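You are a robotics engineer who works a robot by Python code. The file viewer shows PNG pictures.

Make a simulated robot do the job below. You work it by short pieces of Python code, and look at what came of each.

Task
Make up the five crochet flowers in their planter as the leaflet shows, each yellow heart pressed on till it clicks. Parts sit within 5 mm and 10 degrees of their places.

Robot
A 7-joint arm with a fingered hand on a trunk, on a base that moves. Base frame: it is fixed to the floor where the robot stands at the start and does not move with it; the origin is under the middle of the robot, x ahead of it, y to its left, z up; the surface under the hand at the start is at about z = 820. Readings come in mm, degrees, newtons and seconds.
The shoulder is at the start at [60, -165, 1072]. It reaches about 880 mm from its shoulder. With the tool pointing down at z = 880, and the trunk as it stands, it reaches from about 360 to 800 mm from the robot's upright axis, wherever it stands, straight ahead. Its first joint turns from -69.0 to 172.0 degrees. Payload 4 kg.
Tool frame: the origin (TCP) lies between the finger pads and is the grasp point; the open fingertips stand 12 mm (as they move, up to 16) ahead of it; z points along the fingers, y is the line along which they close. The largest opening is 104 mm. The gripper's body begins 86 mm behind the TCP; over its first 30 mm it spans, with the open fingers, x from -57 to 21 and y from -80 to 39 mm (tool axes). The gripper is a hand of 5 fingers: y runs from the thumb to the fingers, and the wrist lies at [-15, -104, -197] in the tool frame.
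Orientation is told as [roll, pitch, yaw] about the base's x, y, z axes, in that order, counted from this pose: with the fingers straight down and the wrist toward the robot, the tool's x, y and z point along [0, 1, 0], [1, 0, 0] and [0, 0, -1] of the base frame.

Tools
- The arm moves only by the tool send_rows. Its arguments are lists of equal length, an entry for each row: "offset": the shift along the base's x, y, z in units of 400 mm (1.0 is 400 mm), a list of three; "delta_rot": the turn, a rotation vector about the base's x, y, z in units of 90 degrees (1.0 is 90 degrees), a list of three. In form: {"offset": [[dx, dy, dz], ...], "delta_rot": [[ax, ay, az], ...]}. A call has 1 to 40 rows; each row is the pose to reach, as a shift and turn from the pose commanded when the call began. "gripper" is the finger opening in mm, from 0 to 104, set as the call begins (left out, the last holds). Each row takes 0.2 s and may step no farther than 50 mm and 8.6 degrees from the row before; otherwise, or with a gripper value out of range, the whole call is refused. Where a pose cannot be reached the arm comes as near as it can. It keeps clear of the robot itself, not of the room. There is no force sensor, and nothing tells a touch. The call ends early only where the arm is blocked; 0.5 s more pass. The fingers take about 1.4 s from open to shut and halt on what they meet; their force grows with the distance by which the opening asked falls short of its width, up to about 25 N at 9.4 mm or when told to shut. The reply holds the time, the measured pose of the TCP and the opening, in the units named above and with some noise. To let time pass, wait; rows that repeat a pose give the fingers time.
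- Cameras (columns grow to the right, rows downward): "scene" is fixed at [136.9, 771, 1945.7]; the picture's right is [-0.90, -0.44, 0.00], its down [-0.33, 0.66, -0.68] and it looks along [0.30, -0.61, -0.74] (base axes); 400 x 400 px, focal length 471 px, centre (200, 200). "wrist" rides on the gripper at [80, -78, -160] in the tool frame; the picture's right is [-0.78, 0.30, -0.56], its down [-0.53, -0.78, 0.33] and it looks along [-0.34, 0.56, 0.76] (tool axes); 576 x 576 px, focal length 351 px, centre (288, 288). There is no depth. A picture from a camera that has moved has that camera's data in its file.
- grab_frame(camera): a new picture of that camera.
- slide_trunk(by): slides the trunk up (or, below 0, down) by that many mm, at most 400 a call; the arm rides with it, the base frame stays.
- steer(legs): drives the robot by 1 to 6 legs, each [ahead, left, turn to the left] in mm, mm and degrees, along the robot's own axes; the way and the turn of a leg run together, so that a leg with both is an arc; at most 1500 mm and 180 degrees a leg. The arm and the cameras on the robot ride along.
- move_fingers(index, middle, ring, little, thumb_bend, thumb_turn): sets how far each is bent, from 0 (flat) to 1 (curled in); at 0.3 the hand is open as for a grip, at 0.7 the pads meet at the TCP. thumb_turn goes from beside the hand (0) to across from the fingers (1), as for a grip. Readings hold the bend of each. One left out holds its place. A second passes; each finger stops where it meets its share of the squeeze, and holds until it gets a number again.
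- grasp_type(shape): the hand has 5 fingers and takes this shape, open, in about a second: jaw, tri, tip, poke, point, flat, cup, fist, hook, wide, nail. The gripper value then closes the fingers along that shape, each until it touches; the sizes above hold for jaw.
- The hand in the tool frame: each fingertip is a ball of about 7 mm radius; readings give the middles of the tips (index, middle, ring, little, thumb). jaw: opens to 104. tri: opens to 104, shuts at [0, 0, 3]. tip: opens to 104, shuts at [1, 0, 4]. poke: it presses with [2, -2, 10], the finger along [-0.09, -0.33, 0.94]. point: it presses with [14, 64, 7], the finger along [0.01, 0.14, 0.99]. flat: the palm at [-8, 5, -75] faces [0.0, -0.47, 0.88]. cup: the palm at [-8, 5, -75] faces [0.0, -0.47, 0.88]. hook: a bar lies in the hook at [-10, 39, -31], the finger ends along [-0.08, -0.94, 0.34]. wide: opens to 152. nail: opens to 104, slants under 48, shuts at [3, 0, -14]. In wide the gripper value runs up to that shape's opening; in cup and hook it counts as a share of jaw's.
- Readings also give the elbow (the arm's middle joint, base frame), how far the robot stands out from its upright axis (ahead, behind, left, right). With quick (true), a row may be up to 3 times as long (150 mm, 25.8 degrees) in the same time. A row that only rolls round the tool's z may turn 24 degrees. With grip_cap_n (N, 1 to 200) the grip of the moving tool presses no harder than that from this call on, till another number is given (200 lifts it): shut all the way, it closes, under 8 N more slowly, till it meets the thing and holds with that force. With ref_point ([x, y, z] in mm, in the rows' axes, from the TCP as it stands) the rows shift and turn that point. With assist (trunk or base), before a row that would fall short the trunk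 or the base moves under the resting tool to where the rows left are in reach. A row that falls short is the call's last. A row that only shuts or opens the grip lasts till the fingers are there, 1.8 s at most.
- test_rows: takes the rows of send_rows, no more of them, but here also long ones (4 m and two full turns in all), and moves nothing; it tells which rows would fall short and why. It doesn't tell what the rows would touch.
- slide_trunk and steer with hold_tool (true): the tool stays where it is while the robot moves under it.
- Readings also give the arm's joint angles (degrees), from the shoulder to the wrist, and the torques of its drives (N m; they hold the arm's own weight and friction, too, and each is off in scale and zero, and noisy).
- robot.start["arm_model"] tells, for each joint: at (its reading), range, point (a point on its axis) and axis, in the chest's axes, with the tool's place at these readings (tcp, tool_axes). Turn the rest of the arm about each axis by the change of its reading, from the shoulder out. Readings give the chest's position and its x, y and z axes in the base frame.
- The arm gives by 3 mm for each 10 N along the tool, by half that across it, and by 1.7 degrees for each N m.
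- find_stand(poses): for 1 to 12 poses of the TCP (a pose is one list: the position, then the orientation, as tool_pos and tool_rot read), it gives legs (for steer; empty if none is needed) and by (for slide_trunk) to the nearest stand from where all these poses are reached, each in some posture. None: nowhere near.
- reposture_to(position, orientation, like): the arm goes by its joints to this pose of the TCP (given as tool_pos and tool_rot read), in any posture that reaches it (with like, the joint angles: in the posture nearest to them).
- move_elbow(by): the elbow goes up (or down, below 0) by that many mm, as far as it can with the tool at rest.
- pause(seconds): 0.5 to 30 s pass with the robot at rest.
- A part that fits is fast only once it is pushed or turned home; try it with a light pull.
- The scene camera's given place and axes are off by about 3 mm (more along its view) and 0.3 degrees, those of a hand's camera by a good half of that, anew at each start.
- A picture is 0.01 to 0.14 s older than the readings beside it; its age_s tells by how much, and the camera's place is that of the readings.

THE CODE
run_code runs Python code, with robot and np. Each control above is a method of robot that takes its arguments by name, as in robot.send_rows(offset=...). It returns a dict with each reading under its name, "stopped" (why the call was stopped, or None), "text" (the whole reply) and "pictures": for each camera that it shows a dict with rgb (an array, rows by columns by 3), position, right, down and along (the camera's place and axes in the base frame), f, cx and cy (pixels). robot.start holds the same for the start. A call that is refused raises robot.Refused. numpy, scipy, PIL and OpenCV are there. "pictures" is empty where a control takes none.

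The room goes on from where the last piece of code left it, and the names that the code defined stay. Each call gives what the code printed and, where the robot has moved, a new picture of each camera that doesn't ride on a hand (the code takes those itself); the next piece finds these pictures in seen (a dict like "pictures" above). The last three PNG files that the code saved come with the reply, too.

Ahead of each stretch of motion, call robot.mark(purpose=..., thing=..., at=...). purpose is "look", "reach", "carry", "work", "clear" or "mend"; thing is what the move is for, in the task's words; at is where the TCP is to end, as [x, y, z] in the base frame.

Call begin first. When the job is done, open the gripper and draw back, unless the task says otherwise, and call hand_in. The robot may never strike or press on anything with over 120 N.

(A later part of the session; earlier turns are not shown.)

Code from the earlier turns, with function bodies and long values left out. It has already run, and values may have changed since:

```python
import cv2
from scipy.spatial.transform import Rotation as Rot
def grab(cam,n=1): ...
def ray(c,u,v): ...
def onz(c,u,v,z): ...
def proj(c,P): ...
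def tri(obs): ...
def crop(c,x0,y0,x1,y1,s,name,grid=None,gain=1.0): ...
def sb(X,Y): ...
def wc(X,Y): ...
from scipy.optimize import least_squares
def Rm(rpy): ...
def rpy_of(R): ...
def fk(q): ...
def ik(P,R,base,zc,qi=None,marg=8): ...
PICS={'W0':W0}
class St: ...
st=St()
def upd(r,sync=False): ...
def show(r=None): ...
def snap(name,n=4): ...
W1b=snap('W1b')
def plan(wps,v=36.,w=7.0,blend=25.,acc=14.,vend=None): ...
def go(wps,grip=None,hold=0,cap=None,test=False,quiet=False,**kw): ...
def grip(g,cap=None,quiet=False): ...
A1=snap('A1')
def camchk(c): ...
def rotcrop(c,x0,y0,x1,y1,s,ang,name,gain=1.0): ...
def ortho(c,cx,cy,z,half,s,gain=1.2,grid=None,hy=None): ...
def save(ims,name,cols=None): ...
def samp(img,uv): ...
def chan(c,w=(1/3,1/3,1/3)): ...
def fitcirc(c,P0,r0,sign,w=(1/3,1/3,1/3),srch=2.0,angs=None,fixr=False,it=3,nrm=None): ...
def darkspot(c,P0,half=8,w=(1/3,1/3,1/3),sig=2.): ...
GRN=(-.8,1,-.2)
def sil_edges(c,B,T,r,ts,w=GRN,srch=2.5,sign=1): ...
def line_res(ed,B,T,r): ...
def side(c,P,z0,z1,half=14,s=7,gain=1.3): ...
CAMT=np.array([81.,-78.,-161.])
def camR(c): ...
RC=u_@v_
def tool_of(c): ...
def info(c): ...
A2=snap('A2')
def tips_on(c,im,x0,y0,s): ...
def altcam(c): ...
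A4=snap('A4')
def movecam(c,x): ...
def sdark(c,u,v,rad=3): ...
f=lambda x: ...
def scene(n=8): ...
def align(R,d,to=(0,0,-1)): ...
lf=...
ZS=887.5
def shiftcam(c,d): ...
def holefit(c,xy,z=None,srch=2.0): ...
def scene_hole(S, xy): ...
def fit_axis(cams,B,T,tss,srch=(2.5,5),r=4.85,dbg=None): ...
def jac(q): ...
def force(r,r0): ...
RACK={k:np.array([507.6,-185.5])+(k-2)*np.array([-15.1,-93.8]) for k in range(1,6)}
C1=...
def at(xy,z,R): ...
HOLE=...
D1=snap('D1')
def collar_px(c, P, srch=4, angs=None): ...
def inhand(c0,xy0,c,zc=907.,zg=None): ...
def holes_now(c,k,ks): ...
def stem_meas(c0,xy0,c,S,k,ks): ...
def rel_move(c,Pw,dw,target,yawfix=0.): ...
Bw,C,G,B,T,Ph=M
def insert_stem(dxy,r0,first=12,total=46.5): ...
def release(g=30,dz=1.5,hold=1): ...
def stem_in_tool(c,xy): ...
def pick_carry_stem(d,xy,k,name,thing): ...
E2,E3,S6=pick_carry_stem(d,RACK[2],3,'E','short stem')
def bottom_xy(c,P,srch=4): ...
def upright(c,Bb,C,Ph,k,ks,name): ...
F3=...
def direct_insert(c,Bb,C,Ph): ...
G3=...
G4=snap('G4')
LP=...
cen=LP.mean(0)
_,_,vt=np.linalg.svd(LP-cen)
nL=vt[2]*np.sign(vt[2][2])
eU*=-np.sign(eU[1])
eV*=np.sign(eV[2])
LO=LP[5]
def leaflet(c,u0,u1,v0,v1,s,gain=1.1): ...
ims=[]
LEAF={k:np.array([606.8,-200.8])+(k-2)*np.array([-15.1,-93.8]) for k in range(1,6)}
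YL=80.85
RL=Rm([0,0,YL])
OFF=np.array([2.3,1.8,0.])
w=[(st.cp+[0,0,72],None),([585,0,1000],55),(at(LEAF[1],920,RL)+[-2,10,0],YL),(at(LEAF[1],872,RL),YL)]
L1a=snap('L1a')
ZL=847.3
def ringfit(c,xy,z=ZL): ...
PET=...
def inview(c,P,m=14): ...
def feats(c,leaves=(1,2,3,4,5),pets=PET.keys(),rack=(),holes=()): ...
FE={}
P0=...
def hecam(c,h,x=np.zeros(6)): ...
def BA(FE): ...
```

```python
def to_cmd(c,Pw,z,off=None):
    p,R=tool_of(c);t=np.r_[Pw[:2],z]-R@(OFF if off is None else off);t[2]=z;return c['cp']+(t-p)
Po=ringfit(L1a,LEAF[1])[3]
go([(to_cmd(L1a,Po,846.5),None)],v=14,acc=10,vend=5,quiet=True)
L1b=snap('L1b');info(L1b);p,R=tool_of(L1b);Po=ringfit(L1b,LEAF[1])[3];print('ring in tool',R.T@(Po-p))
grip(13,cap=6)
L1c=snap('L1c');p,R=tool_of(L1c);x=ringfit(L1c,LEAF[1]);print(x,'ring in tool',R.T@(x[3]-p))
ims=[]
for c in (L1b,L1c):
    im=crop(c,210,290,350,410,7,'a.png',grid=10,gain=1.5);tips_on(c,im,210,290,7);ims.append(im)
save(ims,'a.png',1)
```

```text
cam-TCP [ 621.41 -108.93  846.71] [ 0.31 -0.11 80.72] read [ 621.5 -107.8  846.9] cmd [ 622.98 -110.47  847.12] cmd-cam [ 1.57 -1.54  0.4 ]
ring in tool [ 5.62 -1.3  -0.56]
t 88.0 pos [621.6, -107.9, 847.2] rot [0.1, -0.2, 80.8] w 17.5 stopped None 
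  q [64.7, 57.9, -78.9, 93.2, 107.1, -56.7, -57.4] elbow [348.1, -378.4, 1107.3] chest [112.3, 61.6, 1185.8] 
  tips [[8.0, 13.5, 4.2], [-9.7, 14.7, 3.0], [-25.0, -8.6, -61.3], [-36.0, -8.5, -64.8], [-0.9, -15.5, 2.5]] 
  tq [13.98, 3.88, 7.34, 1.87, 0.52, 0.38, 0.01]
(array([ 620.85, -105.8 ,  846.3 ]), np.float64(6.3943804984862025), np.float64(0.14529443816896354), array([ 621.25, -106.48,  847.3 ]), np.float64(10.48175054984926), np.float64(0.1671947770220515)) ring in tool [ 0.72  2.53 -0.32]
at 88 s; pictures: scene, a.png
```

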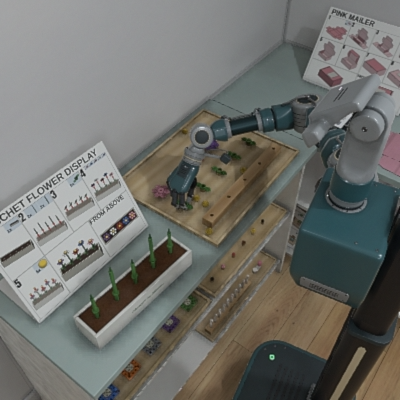

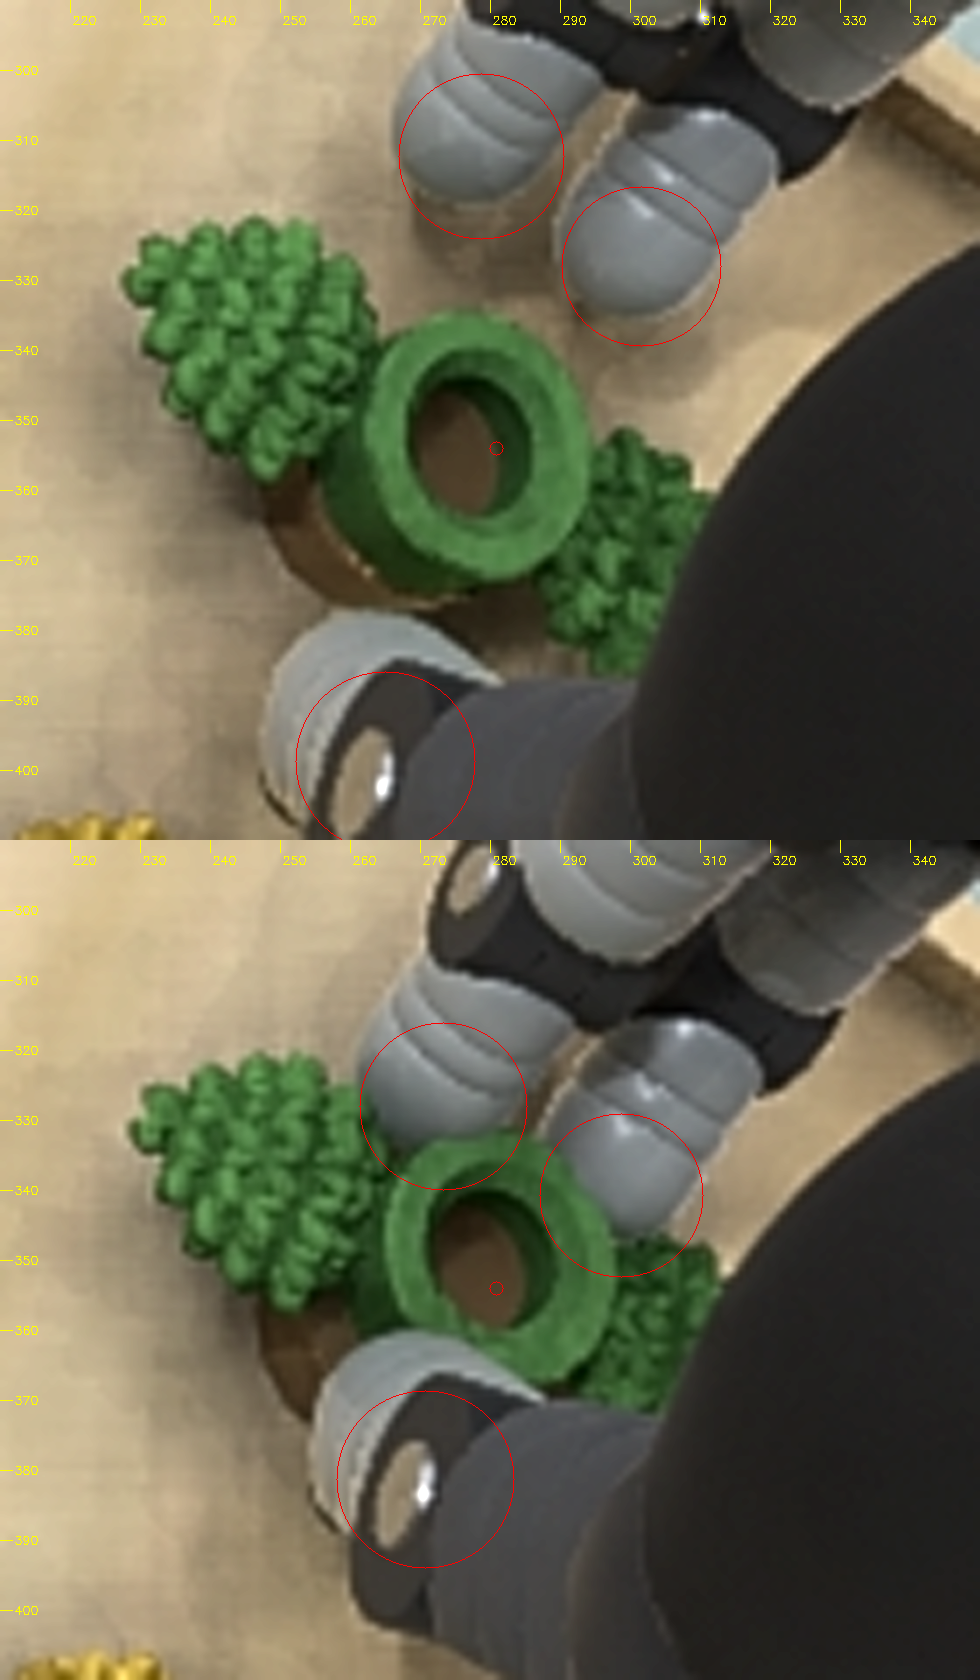

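```python
YP=35.7;RP=Rm([0,0,YP])
TIP={1:988.,2:1028.,3:988.,4:1028.,5:988.}
def carry_to(k,held,dz,R=RP,first=45):
    """held: point in the tool frame that is to stand dz over the tip of stem k"""
    Pt=np.r_[HOLE[k],TIP[k]+dz]-R@held
    zt=max(Pt[2]+12,1062 if k<5 else 1020)
    yaw=rpy_of(R)[2];y0=rpy_of(st.cR)[2]
    mid=np.r_[st.cp[:2]*.25+HOLE[5]*.75+[10,-45],zt-(8 if k<5 else 0)]
    w=[(st.cp+[0,0,first],None),(mid,y0*.3+yaw*.7)]
    if k<5: w.append((np.r_[Pt[:2]-[4,16],zt],R))
    w.append((Pt,R))
    return go(w,v=42,blend=22,vend=9)
robot.mark(purpose='carry',thing='leaves',at=[623,357,935])
carry_to(1,np.array([.7,2.5,9.7]),12)
L1d=snap('L1d');info(L1d);S9=scene()
crop(L1d,0,0,576,576,2,'a.png',grid=50,gain=1.1)
crop(L1d,190,290,350,420,8,'b.png',grid=10,gain=1.5)
crop(S9,50,230,150,330,10,'c.png',grid=10,gain=1.5)
```

```text
t 92.7 pos [620.7, 354.7, 1008.1] rot [0.0, 0.0, 35.7] w 15.8 stopped None 
  q [92.5, -7.4, -89.1, 79.2, 62.0, -68.5, 56.4] elbow [501.7, -35.4, 1201.5] chest [112.6, 64.2, 1185.9] 
  tips [[8.4, 12.8, 4.7], [-9.5, 14.9, 3.8], [-24.5, -4.2, -65.8], [-37.0, -4.6, -69.7], [-0.9, -13.5, 2.2]] 
  tq [16.86, 0.8, 7.11, 0.06, -0.64, 0.37, 0.04]
cam-TCP [ 620.9   355.6  1008.84] [ 0.08  0.04 35.78] read [ 620.7  354.7 1008.1] cmd [ 621.68  356.77 1009.7 ] cmd-cam [0.78 1.17 0.86]
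at 93 s; pictures: scene, a.png, b.png, c.png
```

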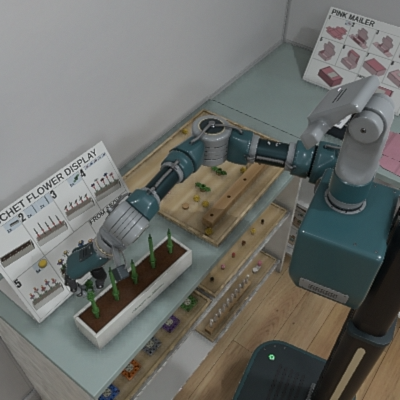

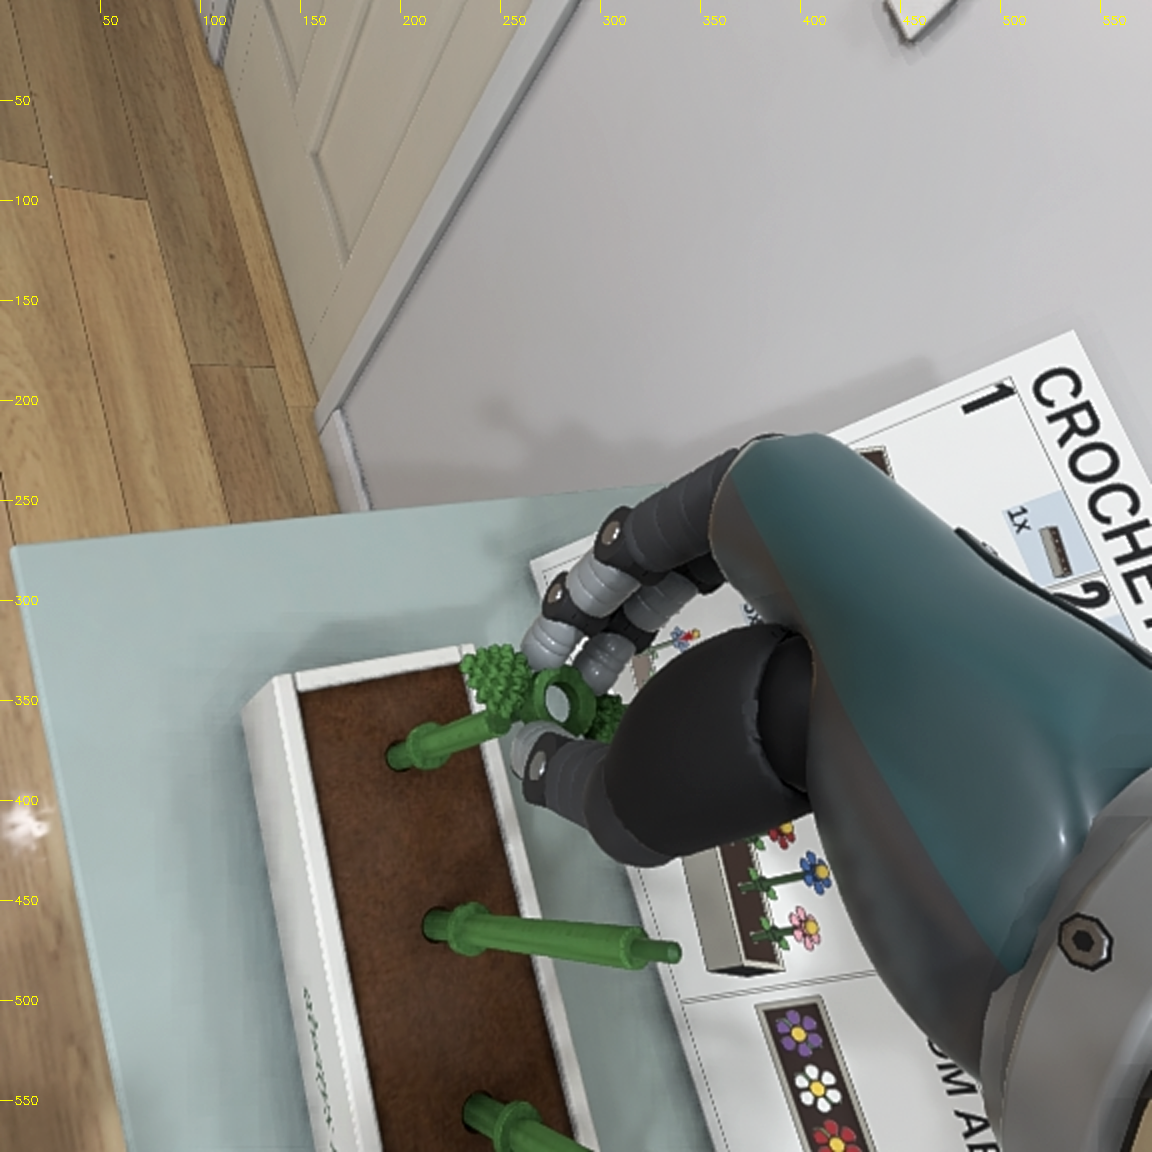

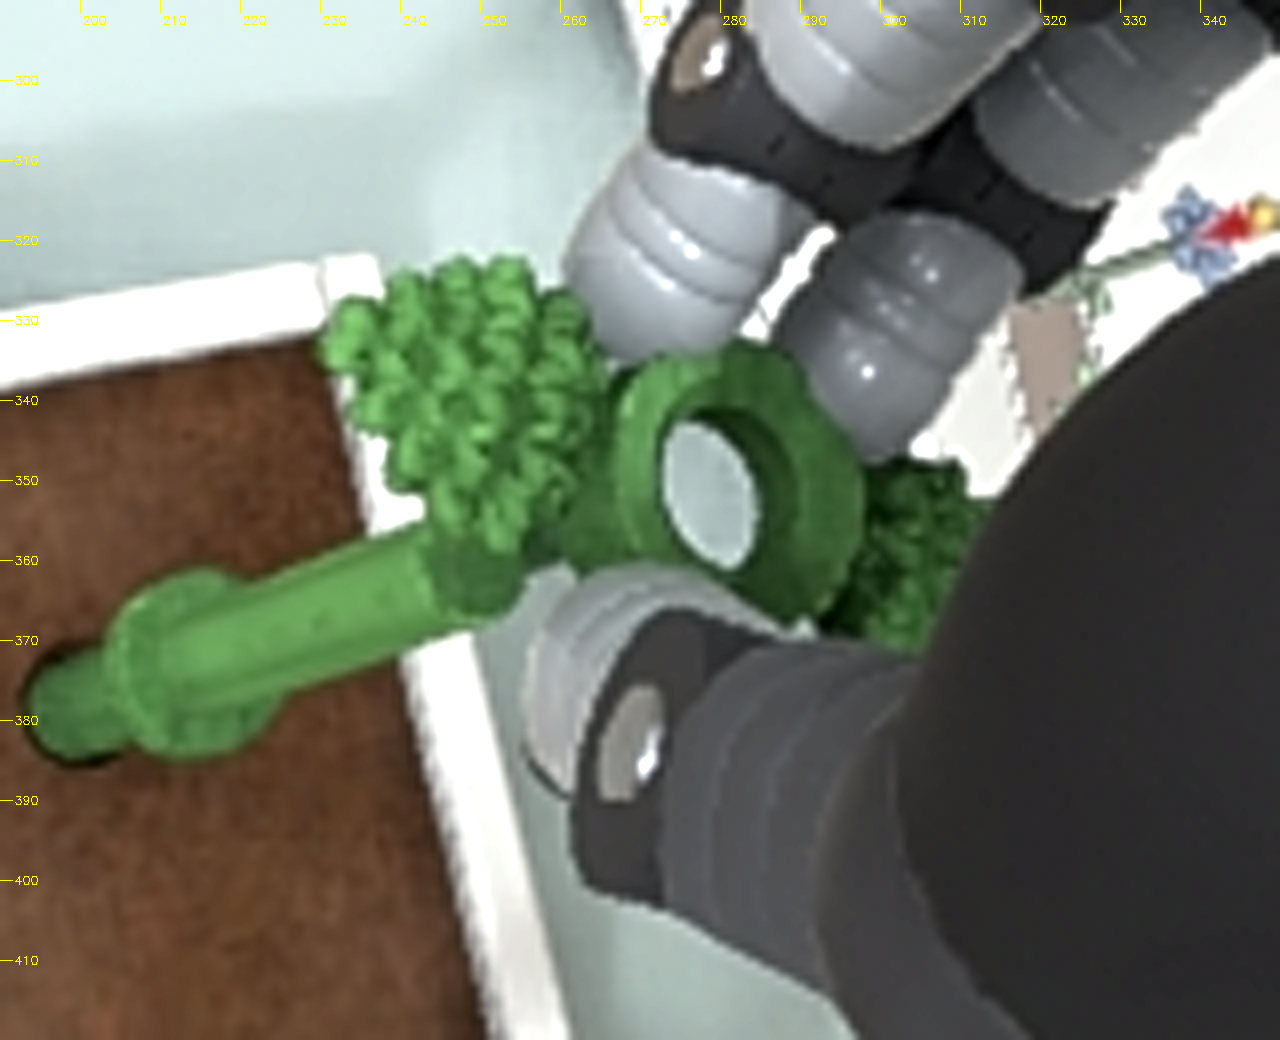

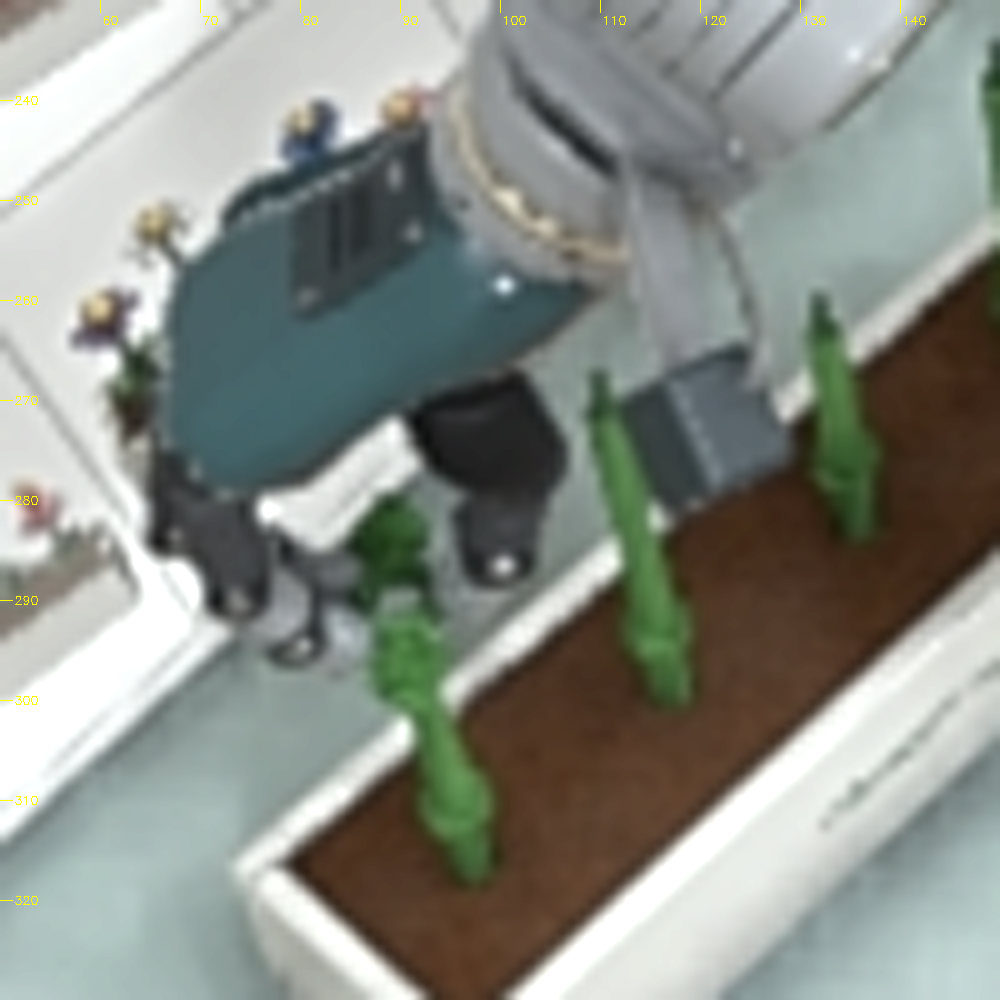

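```python
def toolcam(c):
    d=dict(c);M=np.diag([1,-1,-1.]);d['position']=M@CAMT;A=M@RC;d['right'],d['down'],d['along']=A.T;return d   # frame: x=tool x, y=-tool y, z=-tool z
def lens(c,uv0,rad=11):
    s=6;x0,y0=int(uv0[0]-rad-3),int(uv0[1]-rad-3);n=2*rad+6
    a=cv2.resize(c['rgb'][y0:y0+n,x0:x0+n],None,fx=s,fy=s,interpolation=cv2.INTER_CUBIC).astype(float)
    L=a[...,2]+a[...,0];ci,cj=int((uv0[1]-y0)*s),int((uv0[0]-x0)*s)
    th=(L[ci,cj]+np.percentile(L,15))/2;from scipy.ndimage import label
    lab,_=label(L>th);m=lab==lab[ci,cj];I,J=np.nonzero(m);C=np.cov(J/s,I/s);w,v=np.linalg.eigh(C)
    return np.array([x0+(J.mean()+.5)/s,y0+(I.mean()+.5)/s]),4*np.sqrt(w),np.degrees(np.arctan2(v[1,0],v[0,0]))%180
def on_toolz(c,uv,z):
    P=onz(toolcam(c),*uv,-z);return P*[1,-1,-1]
def shoulder(c,xy,z,srch=2.5):
    P=np.r_[xy,z];v=P[:2]-c['position'][:2];a0=np.degrees(np.arctan2(v[1],v[0]))
    return fitcirc(c,P,5,-1,w=GRN,srch=srch,angs=a0+np.r_[40:95:6,-40:-95:-6],fixr=True,it=4)
uv,sz,an=lens(L1d,(278.7,351.7));print(uv,sz,an,on_toolz(L1d,uv,4.7))
print('top',fitcirc(toolcam(L1d),[.5,-2.5,.3],10.3,-1,w=GRN,srch=2), 'at grip',fitcirc(toolcam(L1c),[.5,-2.5,.3],10.3,-1,w=GRN,srch=2))
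p,R=tool_of(L1d);print('ring',p+R@on_toolz(L1d,uv,4.7))
for k in (1,2,3): print(k,'collar',collar_px(L1d,np.r_[HOLE[k],917.])[1:],'shoulder',shoulder(L1d,HOLE[k],TIP[k]-16))
print(onz(L1d,248.8,360.8,972))
save([side(L1d,HOLE[1],870,1040,s=6),side(L1d,HOLE[2],870,1040,s=6)]+[side(G3,HOLE[k]+[-.4,1.6],870,1040,s=6) for k in (1,2,3,4)],'a.png')
save([ortho(toolcam(c),0,0,-4,40,8,grid=10,gain=1.5) for c in (L1b,L1d)],'b.png')
```

```text
[278.67 351.84] [11.01 18.75] 160.49762987895133 [-0.53  2.69  4.7 ]
top (array([-0.05, -2.05,  0.3 ]), np.float64(10.265962690544312), np.float64(0.16177790919259982)) at grip (array([ 0.7 , -2.52,  0.3 ]), np.float64(10.501044755383717), np.float64(0.1722956487636761))
ring [ 623.39  356.75 1004.14]
1 collar (array([623.47, 358.23, 917.  ]), np.float64(0.28376647002254524)) shoulder (array([621.74, 358.25, 972.  ]), 5, np.float64(0.101521851327803))
2 collar (array([605.36, 295.26, 917.  ]), np.float64(0.20251990083590643)) shoulder (array([ 605.42,  294.99, 1012.  ]), 5, np.float64(0.04899966899322164))
3 collar (array([590.  , 231.88, 917.  ]), np.float64(0.0632769214083968)) shoulder (array([591.62, 228.72, 972.  ]), 5, np.float64(0.2675187781921519))
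[621.94 358.09 972.  ]
at 93 s; pictures: a.png, b.png
```

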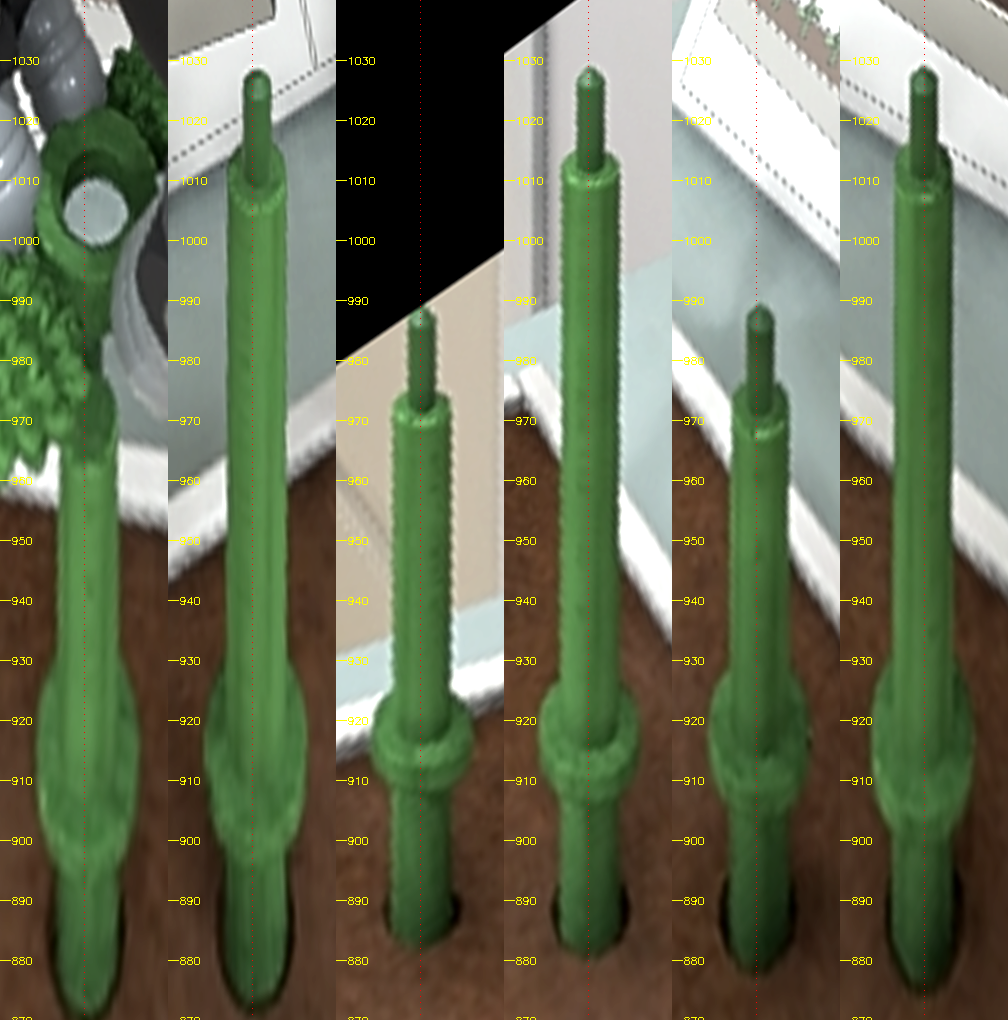

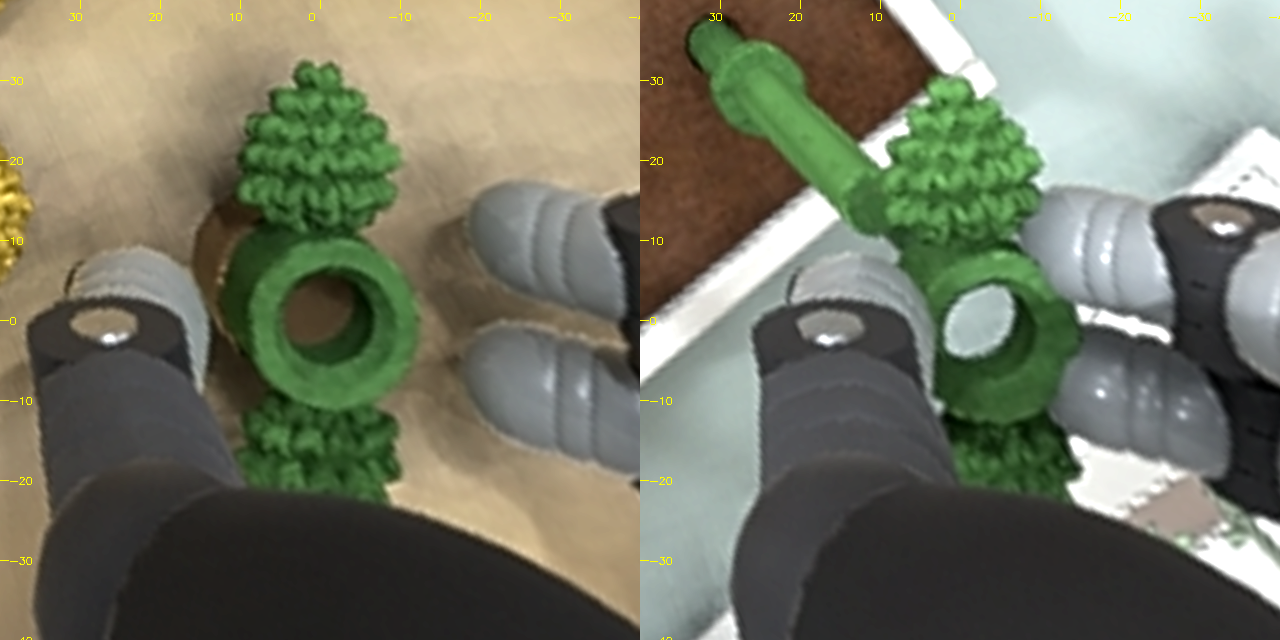

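```python
def thread(c,ringw,stemxy,k,yawfix,zend):
    P1,R1=rel_move(c,ringw,None,np.r_[stemxy,TIP[k]+8],yawfix)
    dz=P1[2]-(TIP[k]+8)           # commanded z above the ring's middle
    go([(P1,R1),(np.r_[P1[:2],TIP[k]-19+dz],R1)],v=9,acc=6,vend=4,blend=3,quiet=True)
    F=force(st.r,c['rd']);print('F on the shoulder',F,st.pos,st.r['width'])
    c2=snap('t%d'%len(PICS));uv,sz=None,None
    return c2,F
L1e,F=thread(L1d,np.array([623.4,356.75,1004.1]),[622.5,358.2],1,-7,938)
save([crop(c,200,290,350,400,7,'a.png',grid=10,gain=1.6) for c in (L1d,L1e)],'a.png',1)
```

```text
F on the shoulder [ 0.68  0.11 -0.09] [618.7 358.3 972.8] 15.9
at 94 s; pictures: scene, a.png
```

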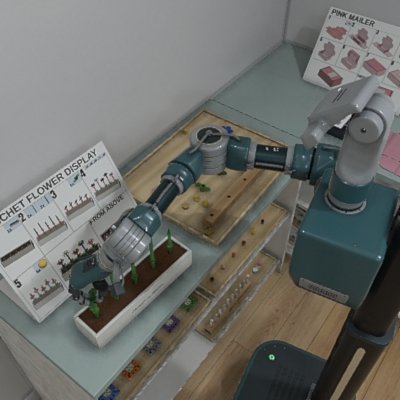

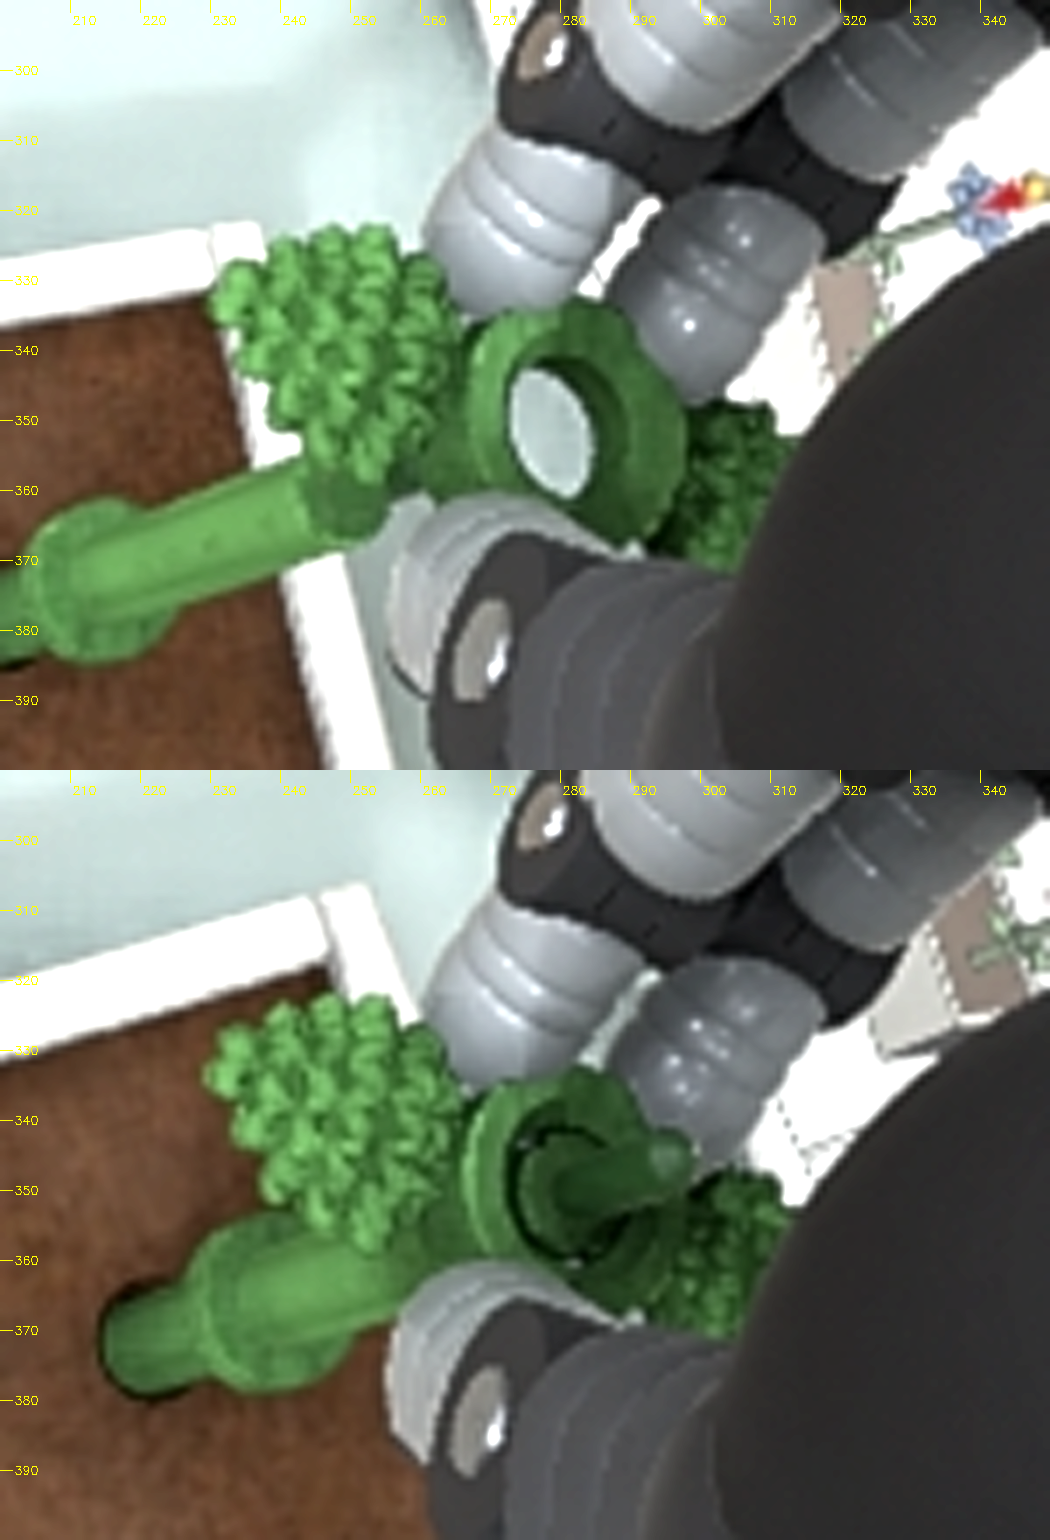

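```python
go([(np.r_[st.cp[:2],938],None)],v=10,acc=7,vend=4)
print(force(st.r,L1e['rd']))
L1f=snap('L1f');info(L1f);S10=scene()
crop(L1f,0,0,576,576,2,'a.png',grid=50,gain=1.3)
crop(S10,50,230,160,335,10,'b.png',grid=10,gain=1.6)
```

```text
t 95.5 pos [619.3, 357.5, 937.8] rot [0.1, 0.1, 28.7] w 17.2 stopped None 
  q [83.8, -9.6, -92.2, 77.8, 51.0, -69.8, 65.7] elbow [500.3, -23.3, 1148.1] chest [112.5, 65.7, 1187.3] 
  tips [[8.4, 12.8, 4.7], [-8.7, 16.1, 2.5], [-24.5, -4.2, -65.8], [-37.0, -4.6, -69.7], [-0.9, -13.5, 2.2]] 
  tq [16.35, -2.27, 6.67, 1.47, -0.34, 0.46, 0.08]
[ 1.97 -0.83  0.05]
cam-TCP [618.86 357.79 936.85] [ 0.15  0.1  28.67] read [619.3 357.5 937.8] cmd [620.66 358.54 938.  ] cmd-cam [1.8  0.75 1.15]
at 96 s; pictures: scene, a.png, b.png
```

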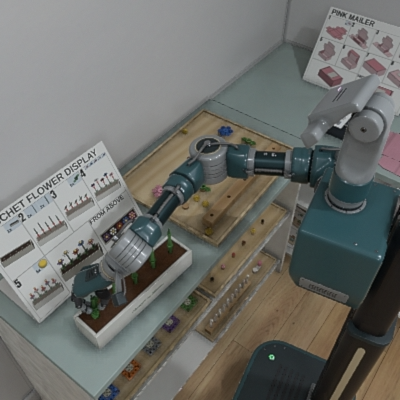

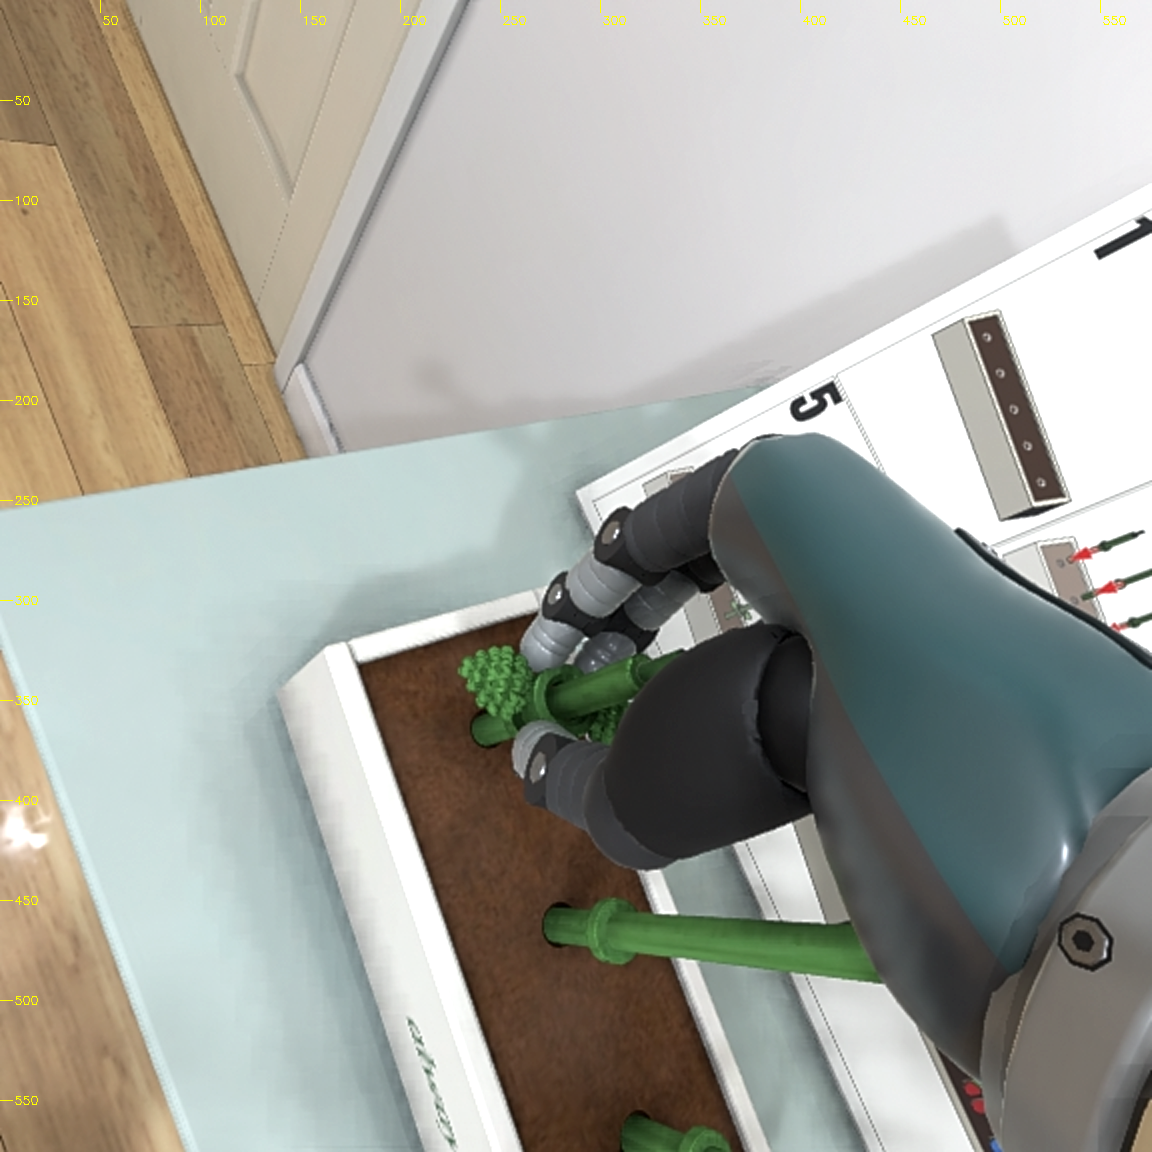

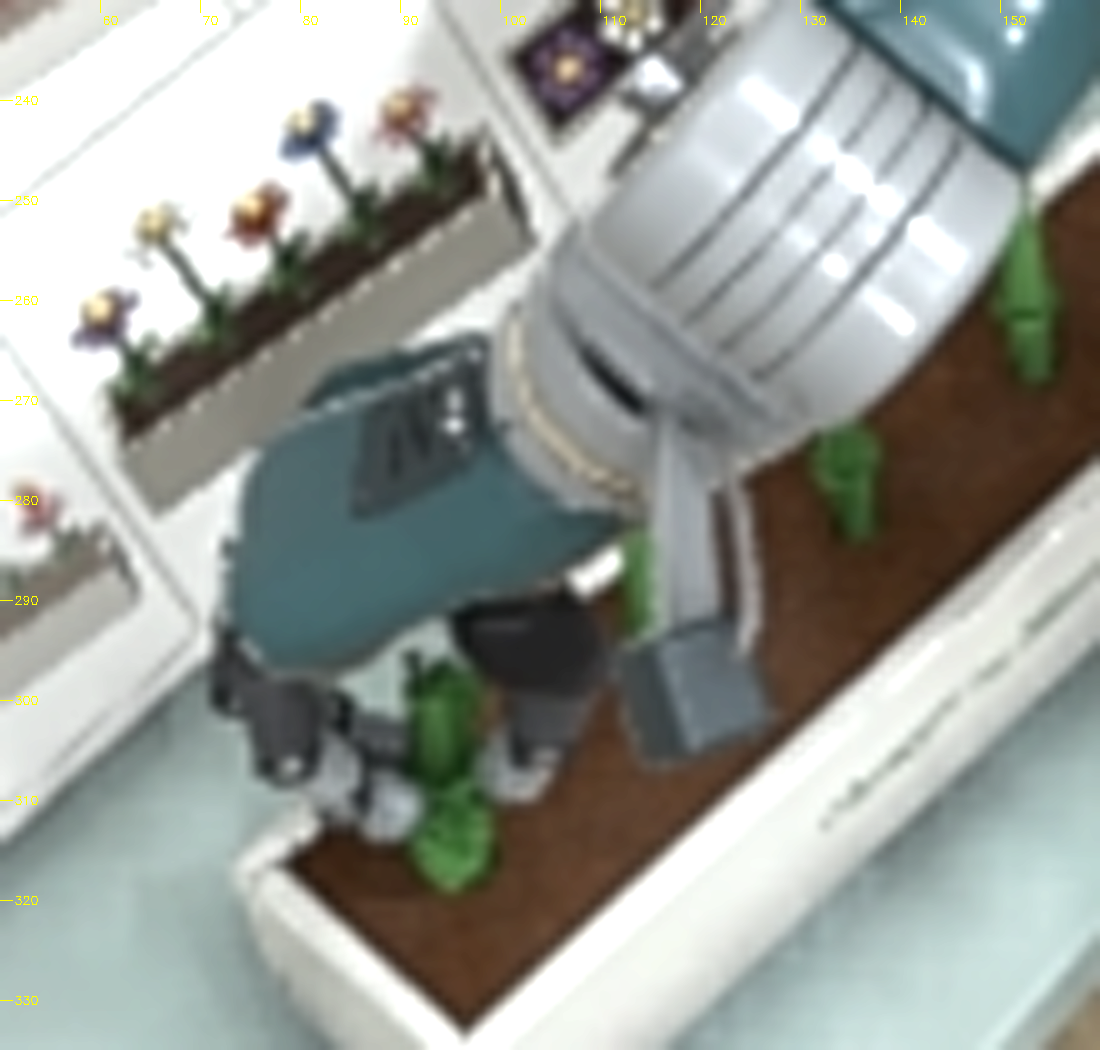

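```python
def ring2(c,xy,z=ZL):
    P=np.r_[xy,z];best=None
    im=ortho(c,xy[0],xy[1],z,20,4,1.0).astype(np.float32);g=im@np.array(GRN,np.float32)
    yy,xx=np.mgrid[-56:57,-56:57]/4.;rr=np.hypot(xx,yy)
    K=((rr>7.6)&(rr<10)).astype(np.float32);K/=K.sum();K2=(rr<4.5).astype(np.float32);K2/=K2.sum()
    sc=cv2.filter2D(g,-1,K-K2)[56:-56,56:-56];i,j=np.unravel_index(sc.argmax(),sc.shape)
    P=np.array([xy[0]+20-(i+56.5)/4,xy[1]+20-(j+56.5)/4,z])
    return fitcirc(c,P,10.3,-1,w=GRN,srch=1.5,fixr=True)
print('test',ring2(L1a,LEAF[1]),ring2(L1b,LEAF[1]))
def leave_to(k,target,yaw,g=None,top=None):
    """rise off stem k and go to hover over target"""
    R=Rm([0,0,yaw]);y0=rpy_of(st.cR)[2];zt=top or (1058 if k<5 else 1018)
    w=[(np.r_[st.cp[:2],zt],None)]
    if k<5: w.append((np.r_[HOLE[5]+[14,10],zt],y0*.65+yaw*.35))
    w+=[(np.array(target)+[-2,14,55],R),(target,R)]
    return go(w,v=44,blend=18,vend=10,grip=g)
robot.mark(purpose='clear',thing='leaves',at=[620,358,1058])
release(34,dz=0,hold=2)
L1g=snap('L1g')
robot.mark(purpose='reach',thing='leaves',at=[609,-203,847])
OFF=np.array([1.0,1.6,0])
leave_to(1,at(LEAF[2],868,RL),YL)
L2a=snap('L2a');info(L2a);print(ring2(L2a,LEAF[2]))
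crop(L1g,200,290,350,400,7,'a.png',grid=10,gain=1.6)
save(ortho(L2a,*LEAF[2],ZL,45,10,grid=10,gain=1.4),'b.png')
S=scene();save(ortho(S,590,230,924,90,3.5,grid=20,hy=190,gain=1.5),'c.png')
```

```text
test (array([ 618.99, -108.35,  847.3 ]), 10.3, np.float64(0.06680359534740254)) (array([ 619.65, -109.09,  847.3 ]), 10.3, np.float64(0.09024139413876403))
t 102.3 pos [606.0, -200.8, 863.9] rot [-0.1, -0.1, 80.8] w 34.3 stopped None 
  q [64.4, 67.4, -77.1, 90.1, 115.4, -62.4, -70.5] elbow [306.2, -408.4, 1125.7] chest [111.9, 61.2, 1189.1] 
  tips [[7.7, 24.0, 4.0], [-8.9, 24.3, 3.6], [-25.3, -8.0, -56.3], [-35.9, -8.3, -63.0], [0.6, -25.4, 2.4]] 
  tq [13.05, 4.58, 7.2, 1.59, 0.54, 0.27, 0.05]
cam-TCP [ 607.01 -199.62  865.41] [-0.06 -0.17 80.93] read [ 606.  -200.8  863.9] cmd [ 607.53 -202.54  868.  ] cmd-cam [ 0.52 -2.92  2.59]
(array([ 604.91, -200.13,  847.3 ]), 10.3, np.float64(0.10883412683317448))
at 102 s; pictures: scene, a.png, b.png, c.png
```

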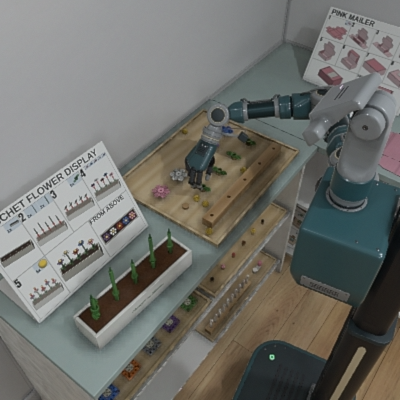

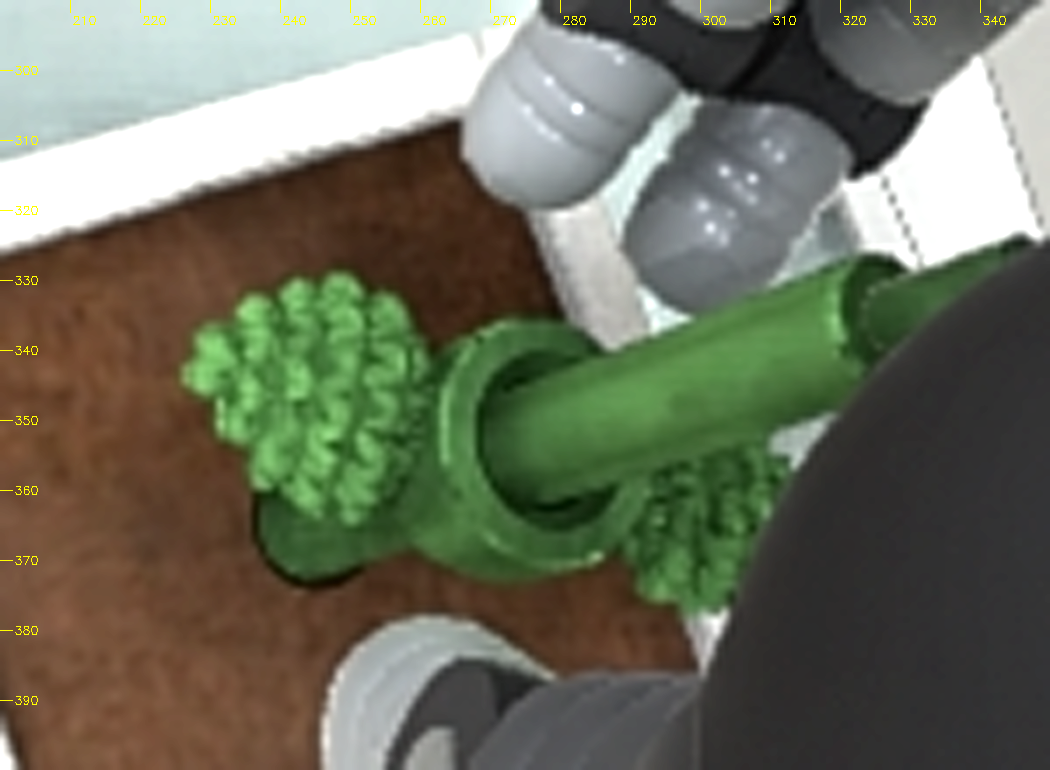

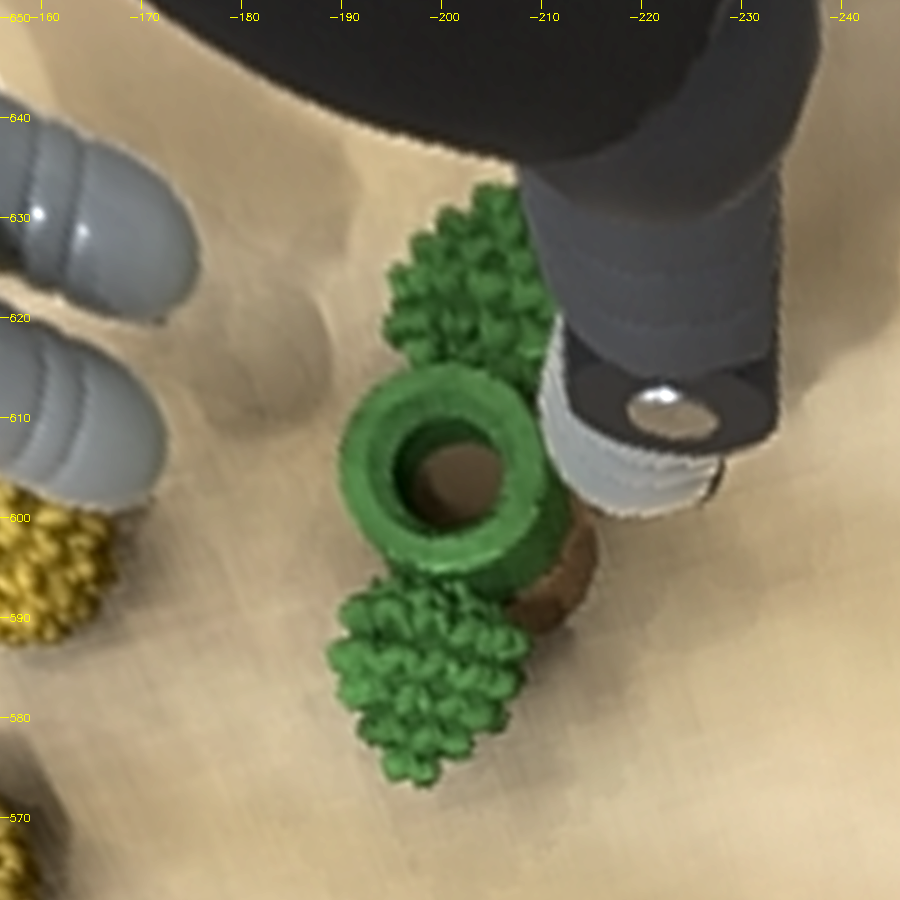

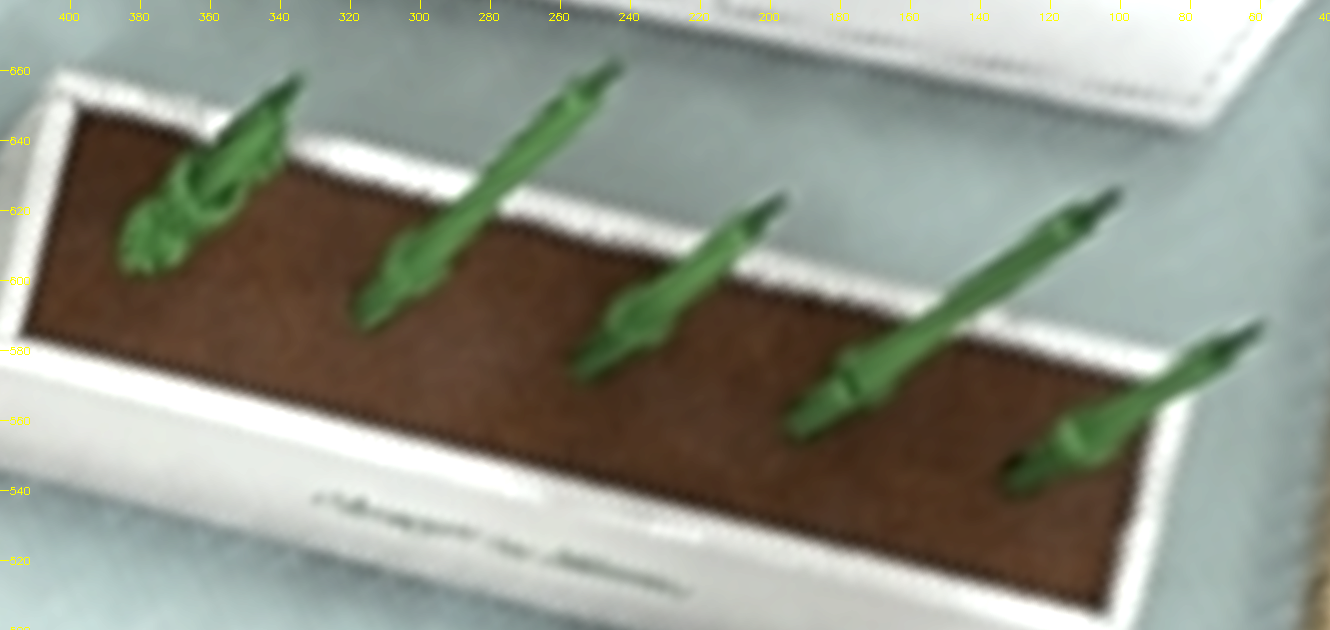

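```python
def pick_leaf(ca,k):
    Po=ring2(ca,LEAF[k])[0];t=to_cmd(ca,Po,846.5);t[2]=(t[2]+847.2)/2
    go([(t,None)],v=12,acc=9,vend=5,quiet=True)
    cb=snap('L%db'%k);info(cb);p,R=tool_of(cb);Po,r,e=ring2(cb,LEAF[k]);tl=R.T@(Po-p);print('ring in tool',tl,round(e,2))
    d=R[:,:2]@(tl[:2]-OFF[:2]);d[2]=np.clip(846.5-p[2],-2,2)*.6
    if np.linalg.norm(d)>5: return cb,None
    go([(st.cp+d,None)],grip=13,cap=6,hold=3,quiet=True)
    cc=snap('L%dc'%k);print('width',st.r['width'],st.r['fingertips'])
    return cb,cc
def leaf_view(c,k,cb=None):
    tc=toolcam(c);top,r,e=ring2(tc,[.5,-2.3],.3);print('ring top in tool',top*[1,-1,-1],round(e,2))
    uv0=proj(tc,top+[0,0,-5]);uv,sz,an=lens(c,uv0);m=on_toolz(c,uv,4.7);p,R=tool_of(c);print('lens',uv,sz,'mid',m,'world',p+R@m,'top world',p+R@(top*[1,-1,-1]))
    for j in (k,k+1):
        if j<6: print(j,'collar',collar_px(c,np.r_[HOLE[j],917.])[1:],'shoulder',shoulder(c,HOLE[j],TIP[j]-16))
    im=ortho(tc,0,0,-4,40,8,grid=10,gain=1.5)
    save([im,side(c,HOLE[k],TIP[k]-80,TIP[k]+26,s=6)],'a.png');crop(c,0,0,576,576,2,'b.png',grid=50,gain=1.2)
save(ortho(L1g,*HOLE[1],925,40,10,grid=10,gain=1.4),'c.png')
L2b,L2c=pick_leaf(L2a,2)
if L2c is not None and 14<st.r['width']<21:
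    robot.mark(purpose='carry',thing='leaves',at=[605,294,960])
    carry_to(2,np.array([0,2.5,9.7]),16,R=Rm([0,0,33]))
    L2d=snap('L2d');info(L2d);leaf_view(L2d,2)
```

```text
cam-TCP [ 604.46 -205.36  847.99] [-0.09 -0.05 80.93] read [ 604.9 -204.5  848.2] cmd [ 606.17 -204.78  848.15] cmd-cam [1.71 0.57 0.16]
ring in tool [0.96 1.94 0.69] 0.1
width 16.5 [[8.4, 14.5, 2.9], [-8.8, 15.5, 3.5], [-25.3, -5.1, -64.4], [-36.6, -6.0, -68.9], [1.3, -13.6, 2.4]]
t 110.3 pos [603.0, 297.0, 1055.2] rot [-0.1, 0.0, 33.1] w 16.5 stopped None 
  q [94.7, 1.9, -83.9, 92.8, 63.0, -76.7, 60.2] elbow [508.9, -90.6, 1217.8] chest [110.9, 63.4, 1187.4] 
  tips [[8.4, 14.5, 2.9], [-8.8, 15.5, 3.5], [-25.0, -5.3, -64.6], [-36.7, -6.5, -71.2], [-0.7, -14.6, 2.9]] 
  tq [16.59, 0.77, 7.41, -0.43, -0.64, 0.36, 0.02]
cam-TCP [ 604.68  296.12 1053.94] [-0.06 -0.12 33.18] read [ 603.   297.  1055.2] cmd [ 604.8   293.54 1053.7 ] cmd-cam [ 0.12 -2.58 -0.24]
ring top in tool [ 0.25  2.4  -0.3 ] 0.29
lens [278.35 350.73] [11.08 18.9 ] mid [-0.11  3.17  4.7 ] world [ 607.4   297.77 1049.25] top world [ 606.55  297.64 1054.24]
2 collar (array([607.81, 294.9 , 917.  ]), np.float64(0.2672148732803025)) shoulder (array([ 606.5 ,  295.05, 1012.  ]), 5, np.float64(0.18696796804381616))
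3 collar (array([591.24, 231.93, 917.  ]), np.float64(0.12926507348914917)) shoulder (array([591.34, 231.55, 972.  ]), 5, np.float64(0.12143189950919567))
at 110 s; pictures: scene, c.png, a.png, b.png
```

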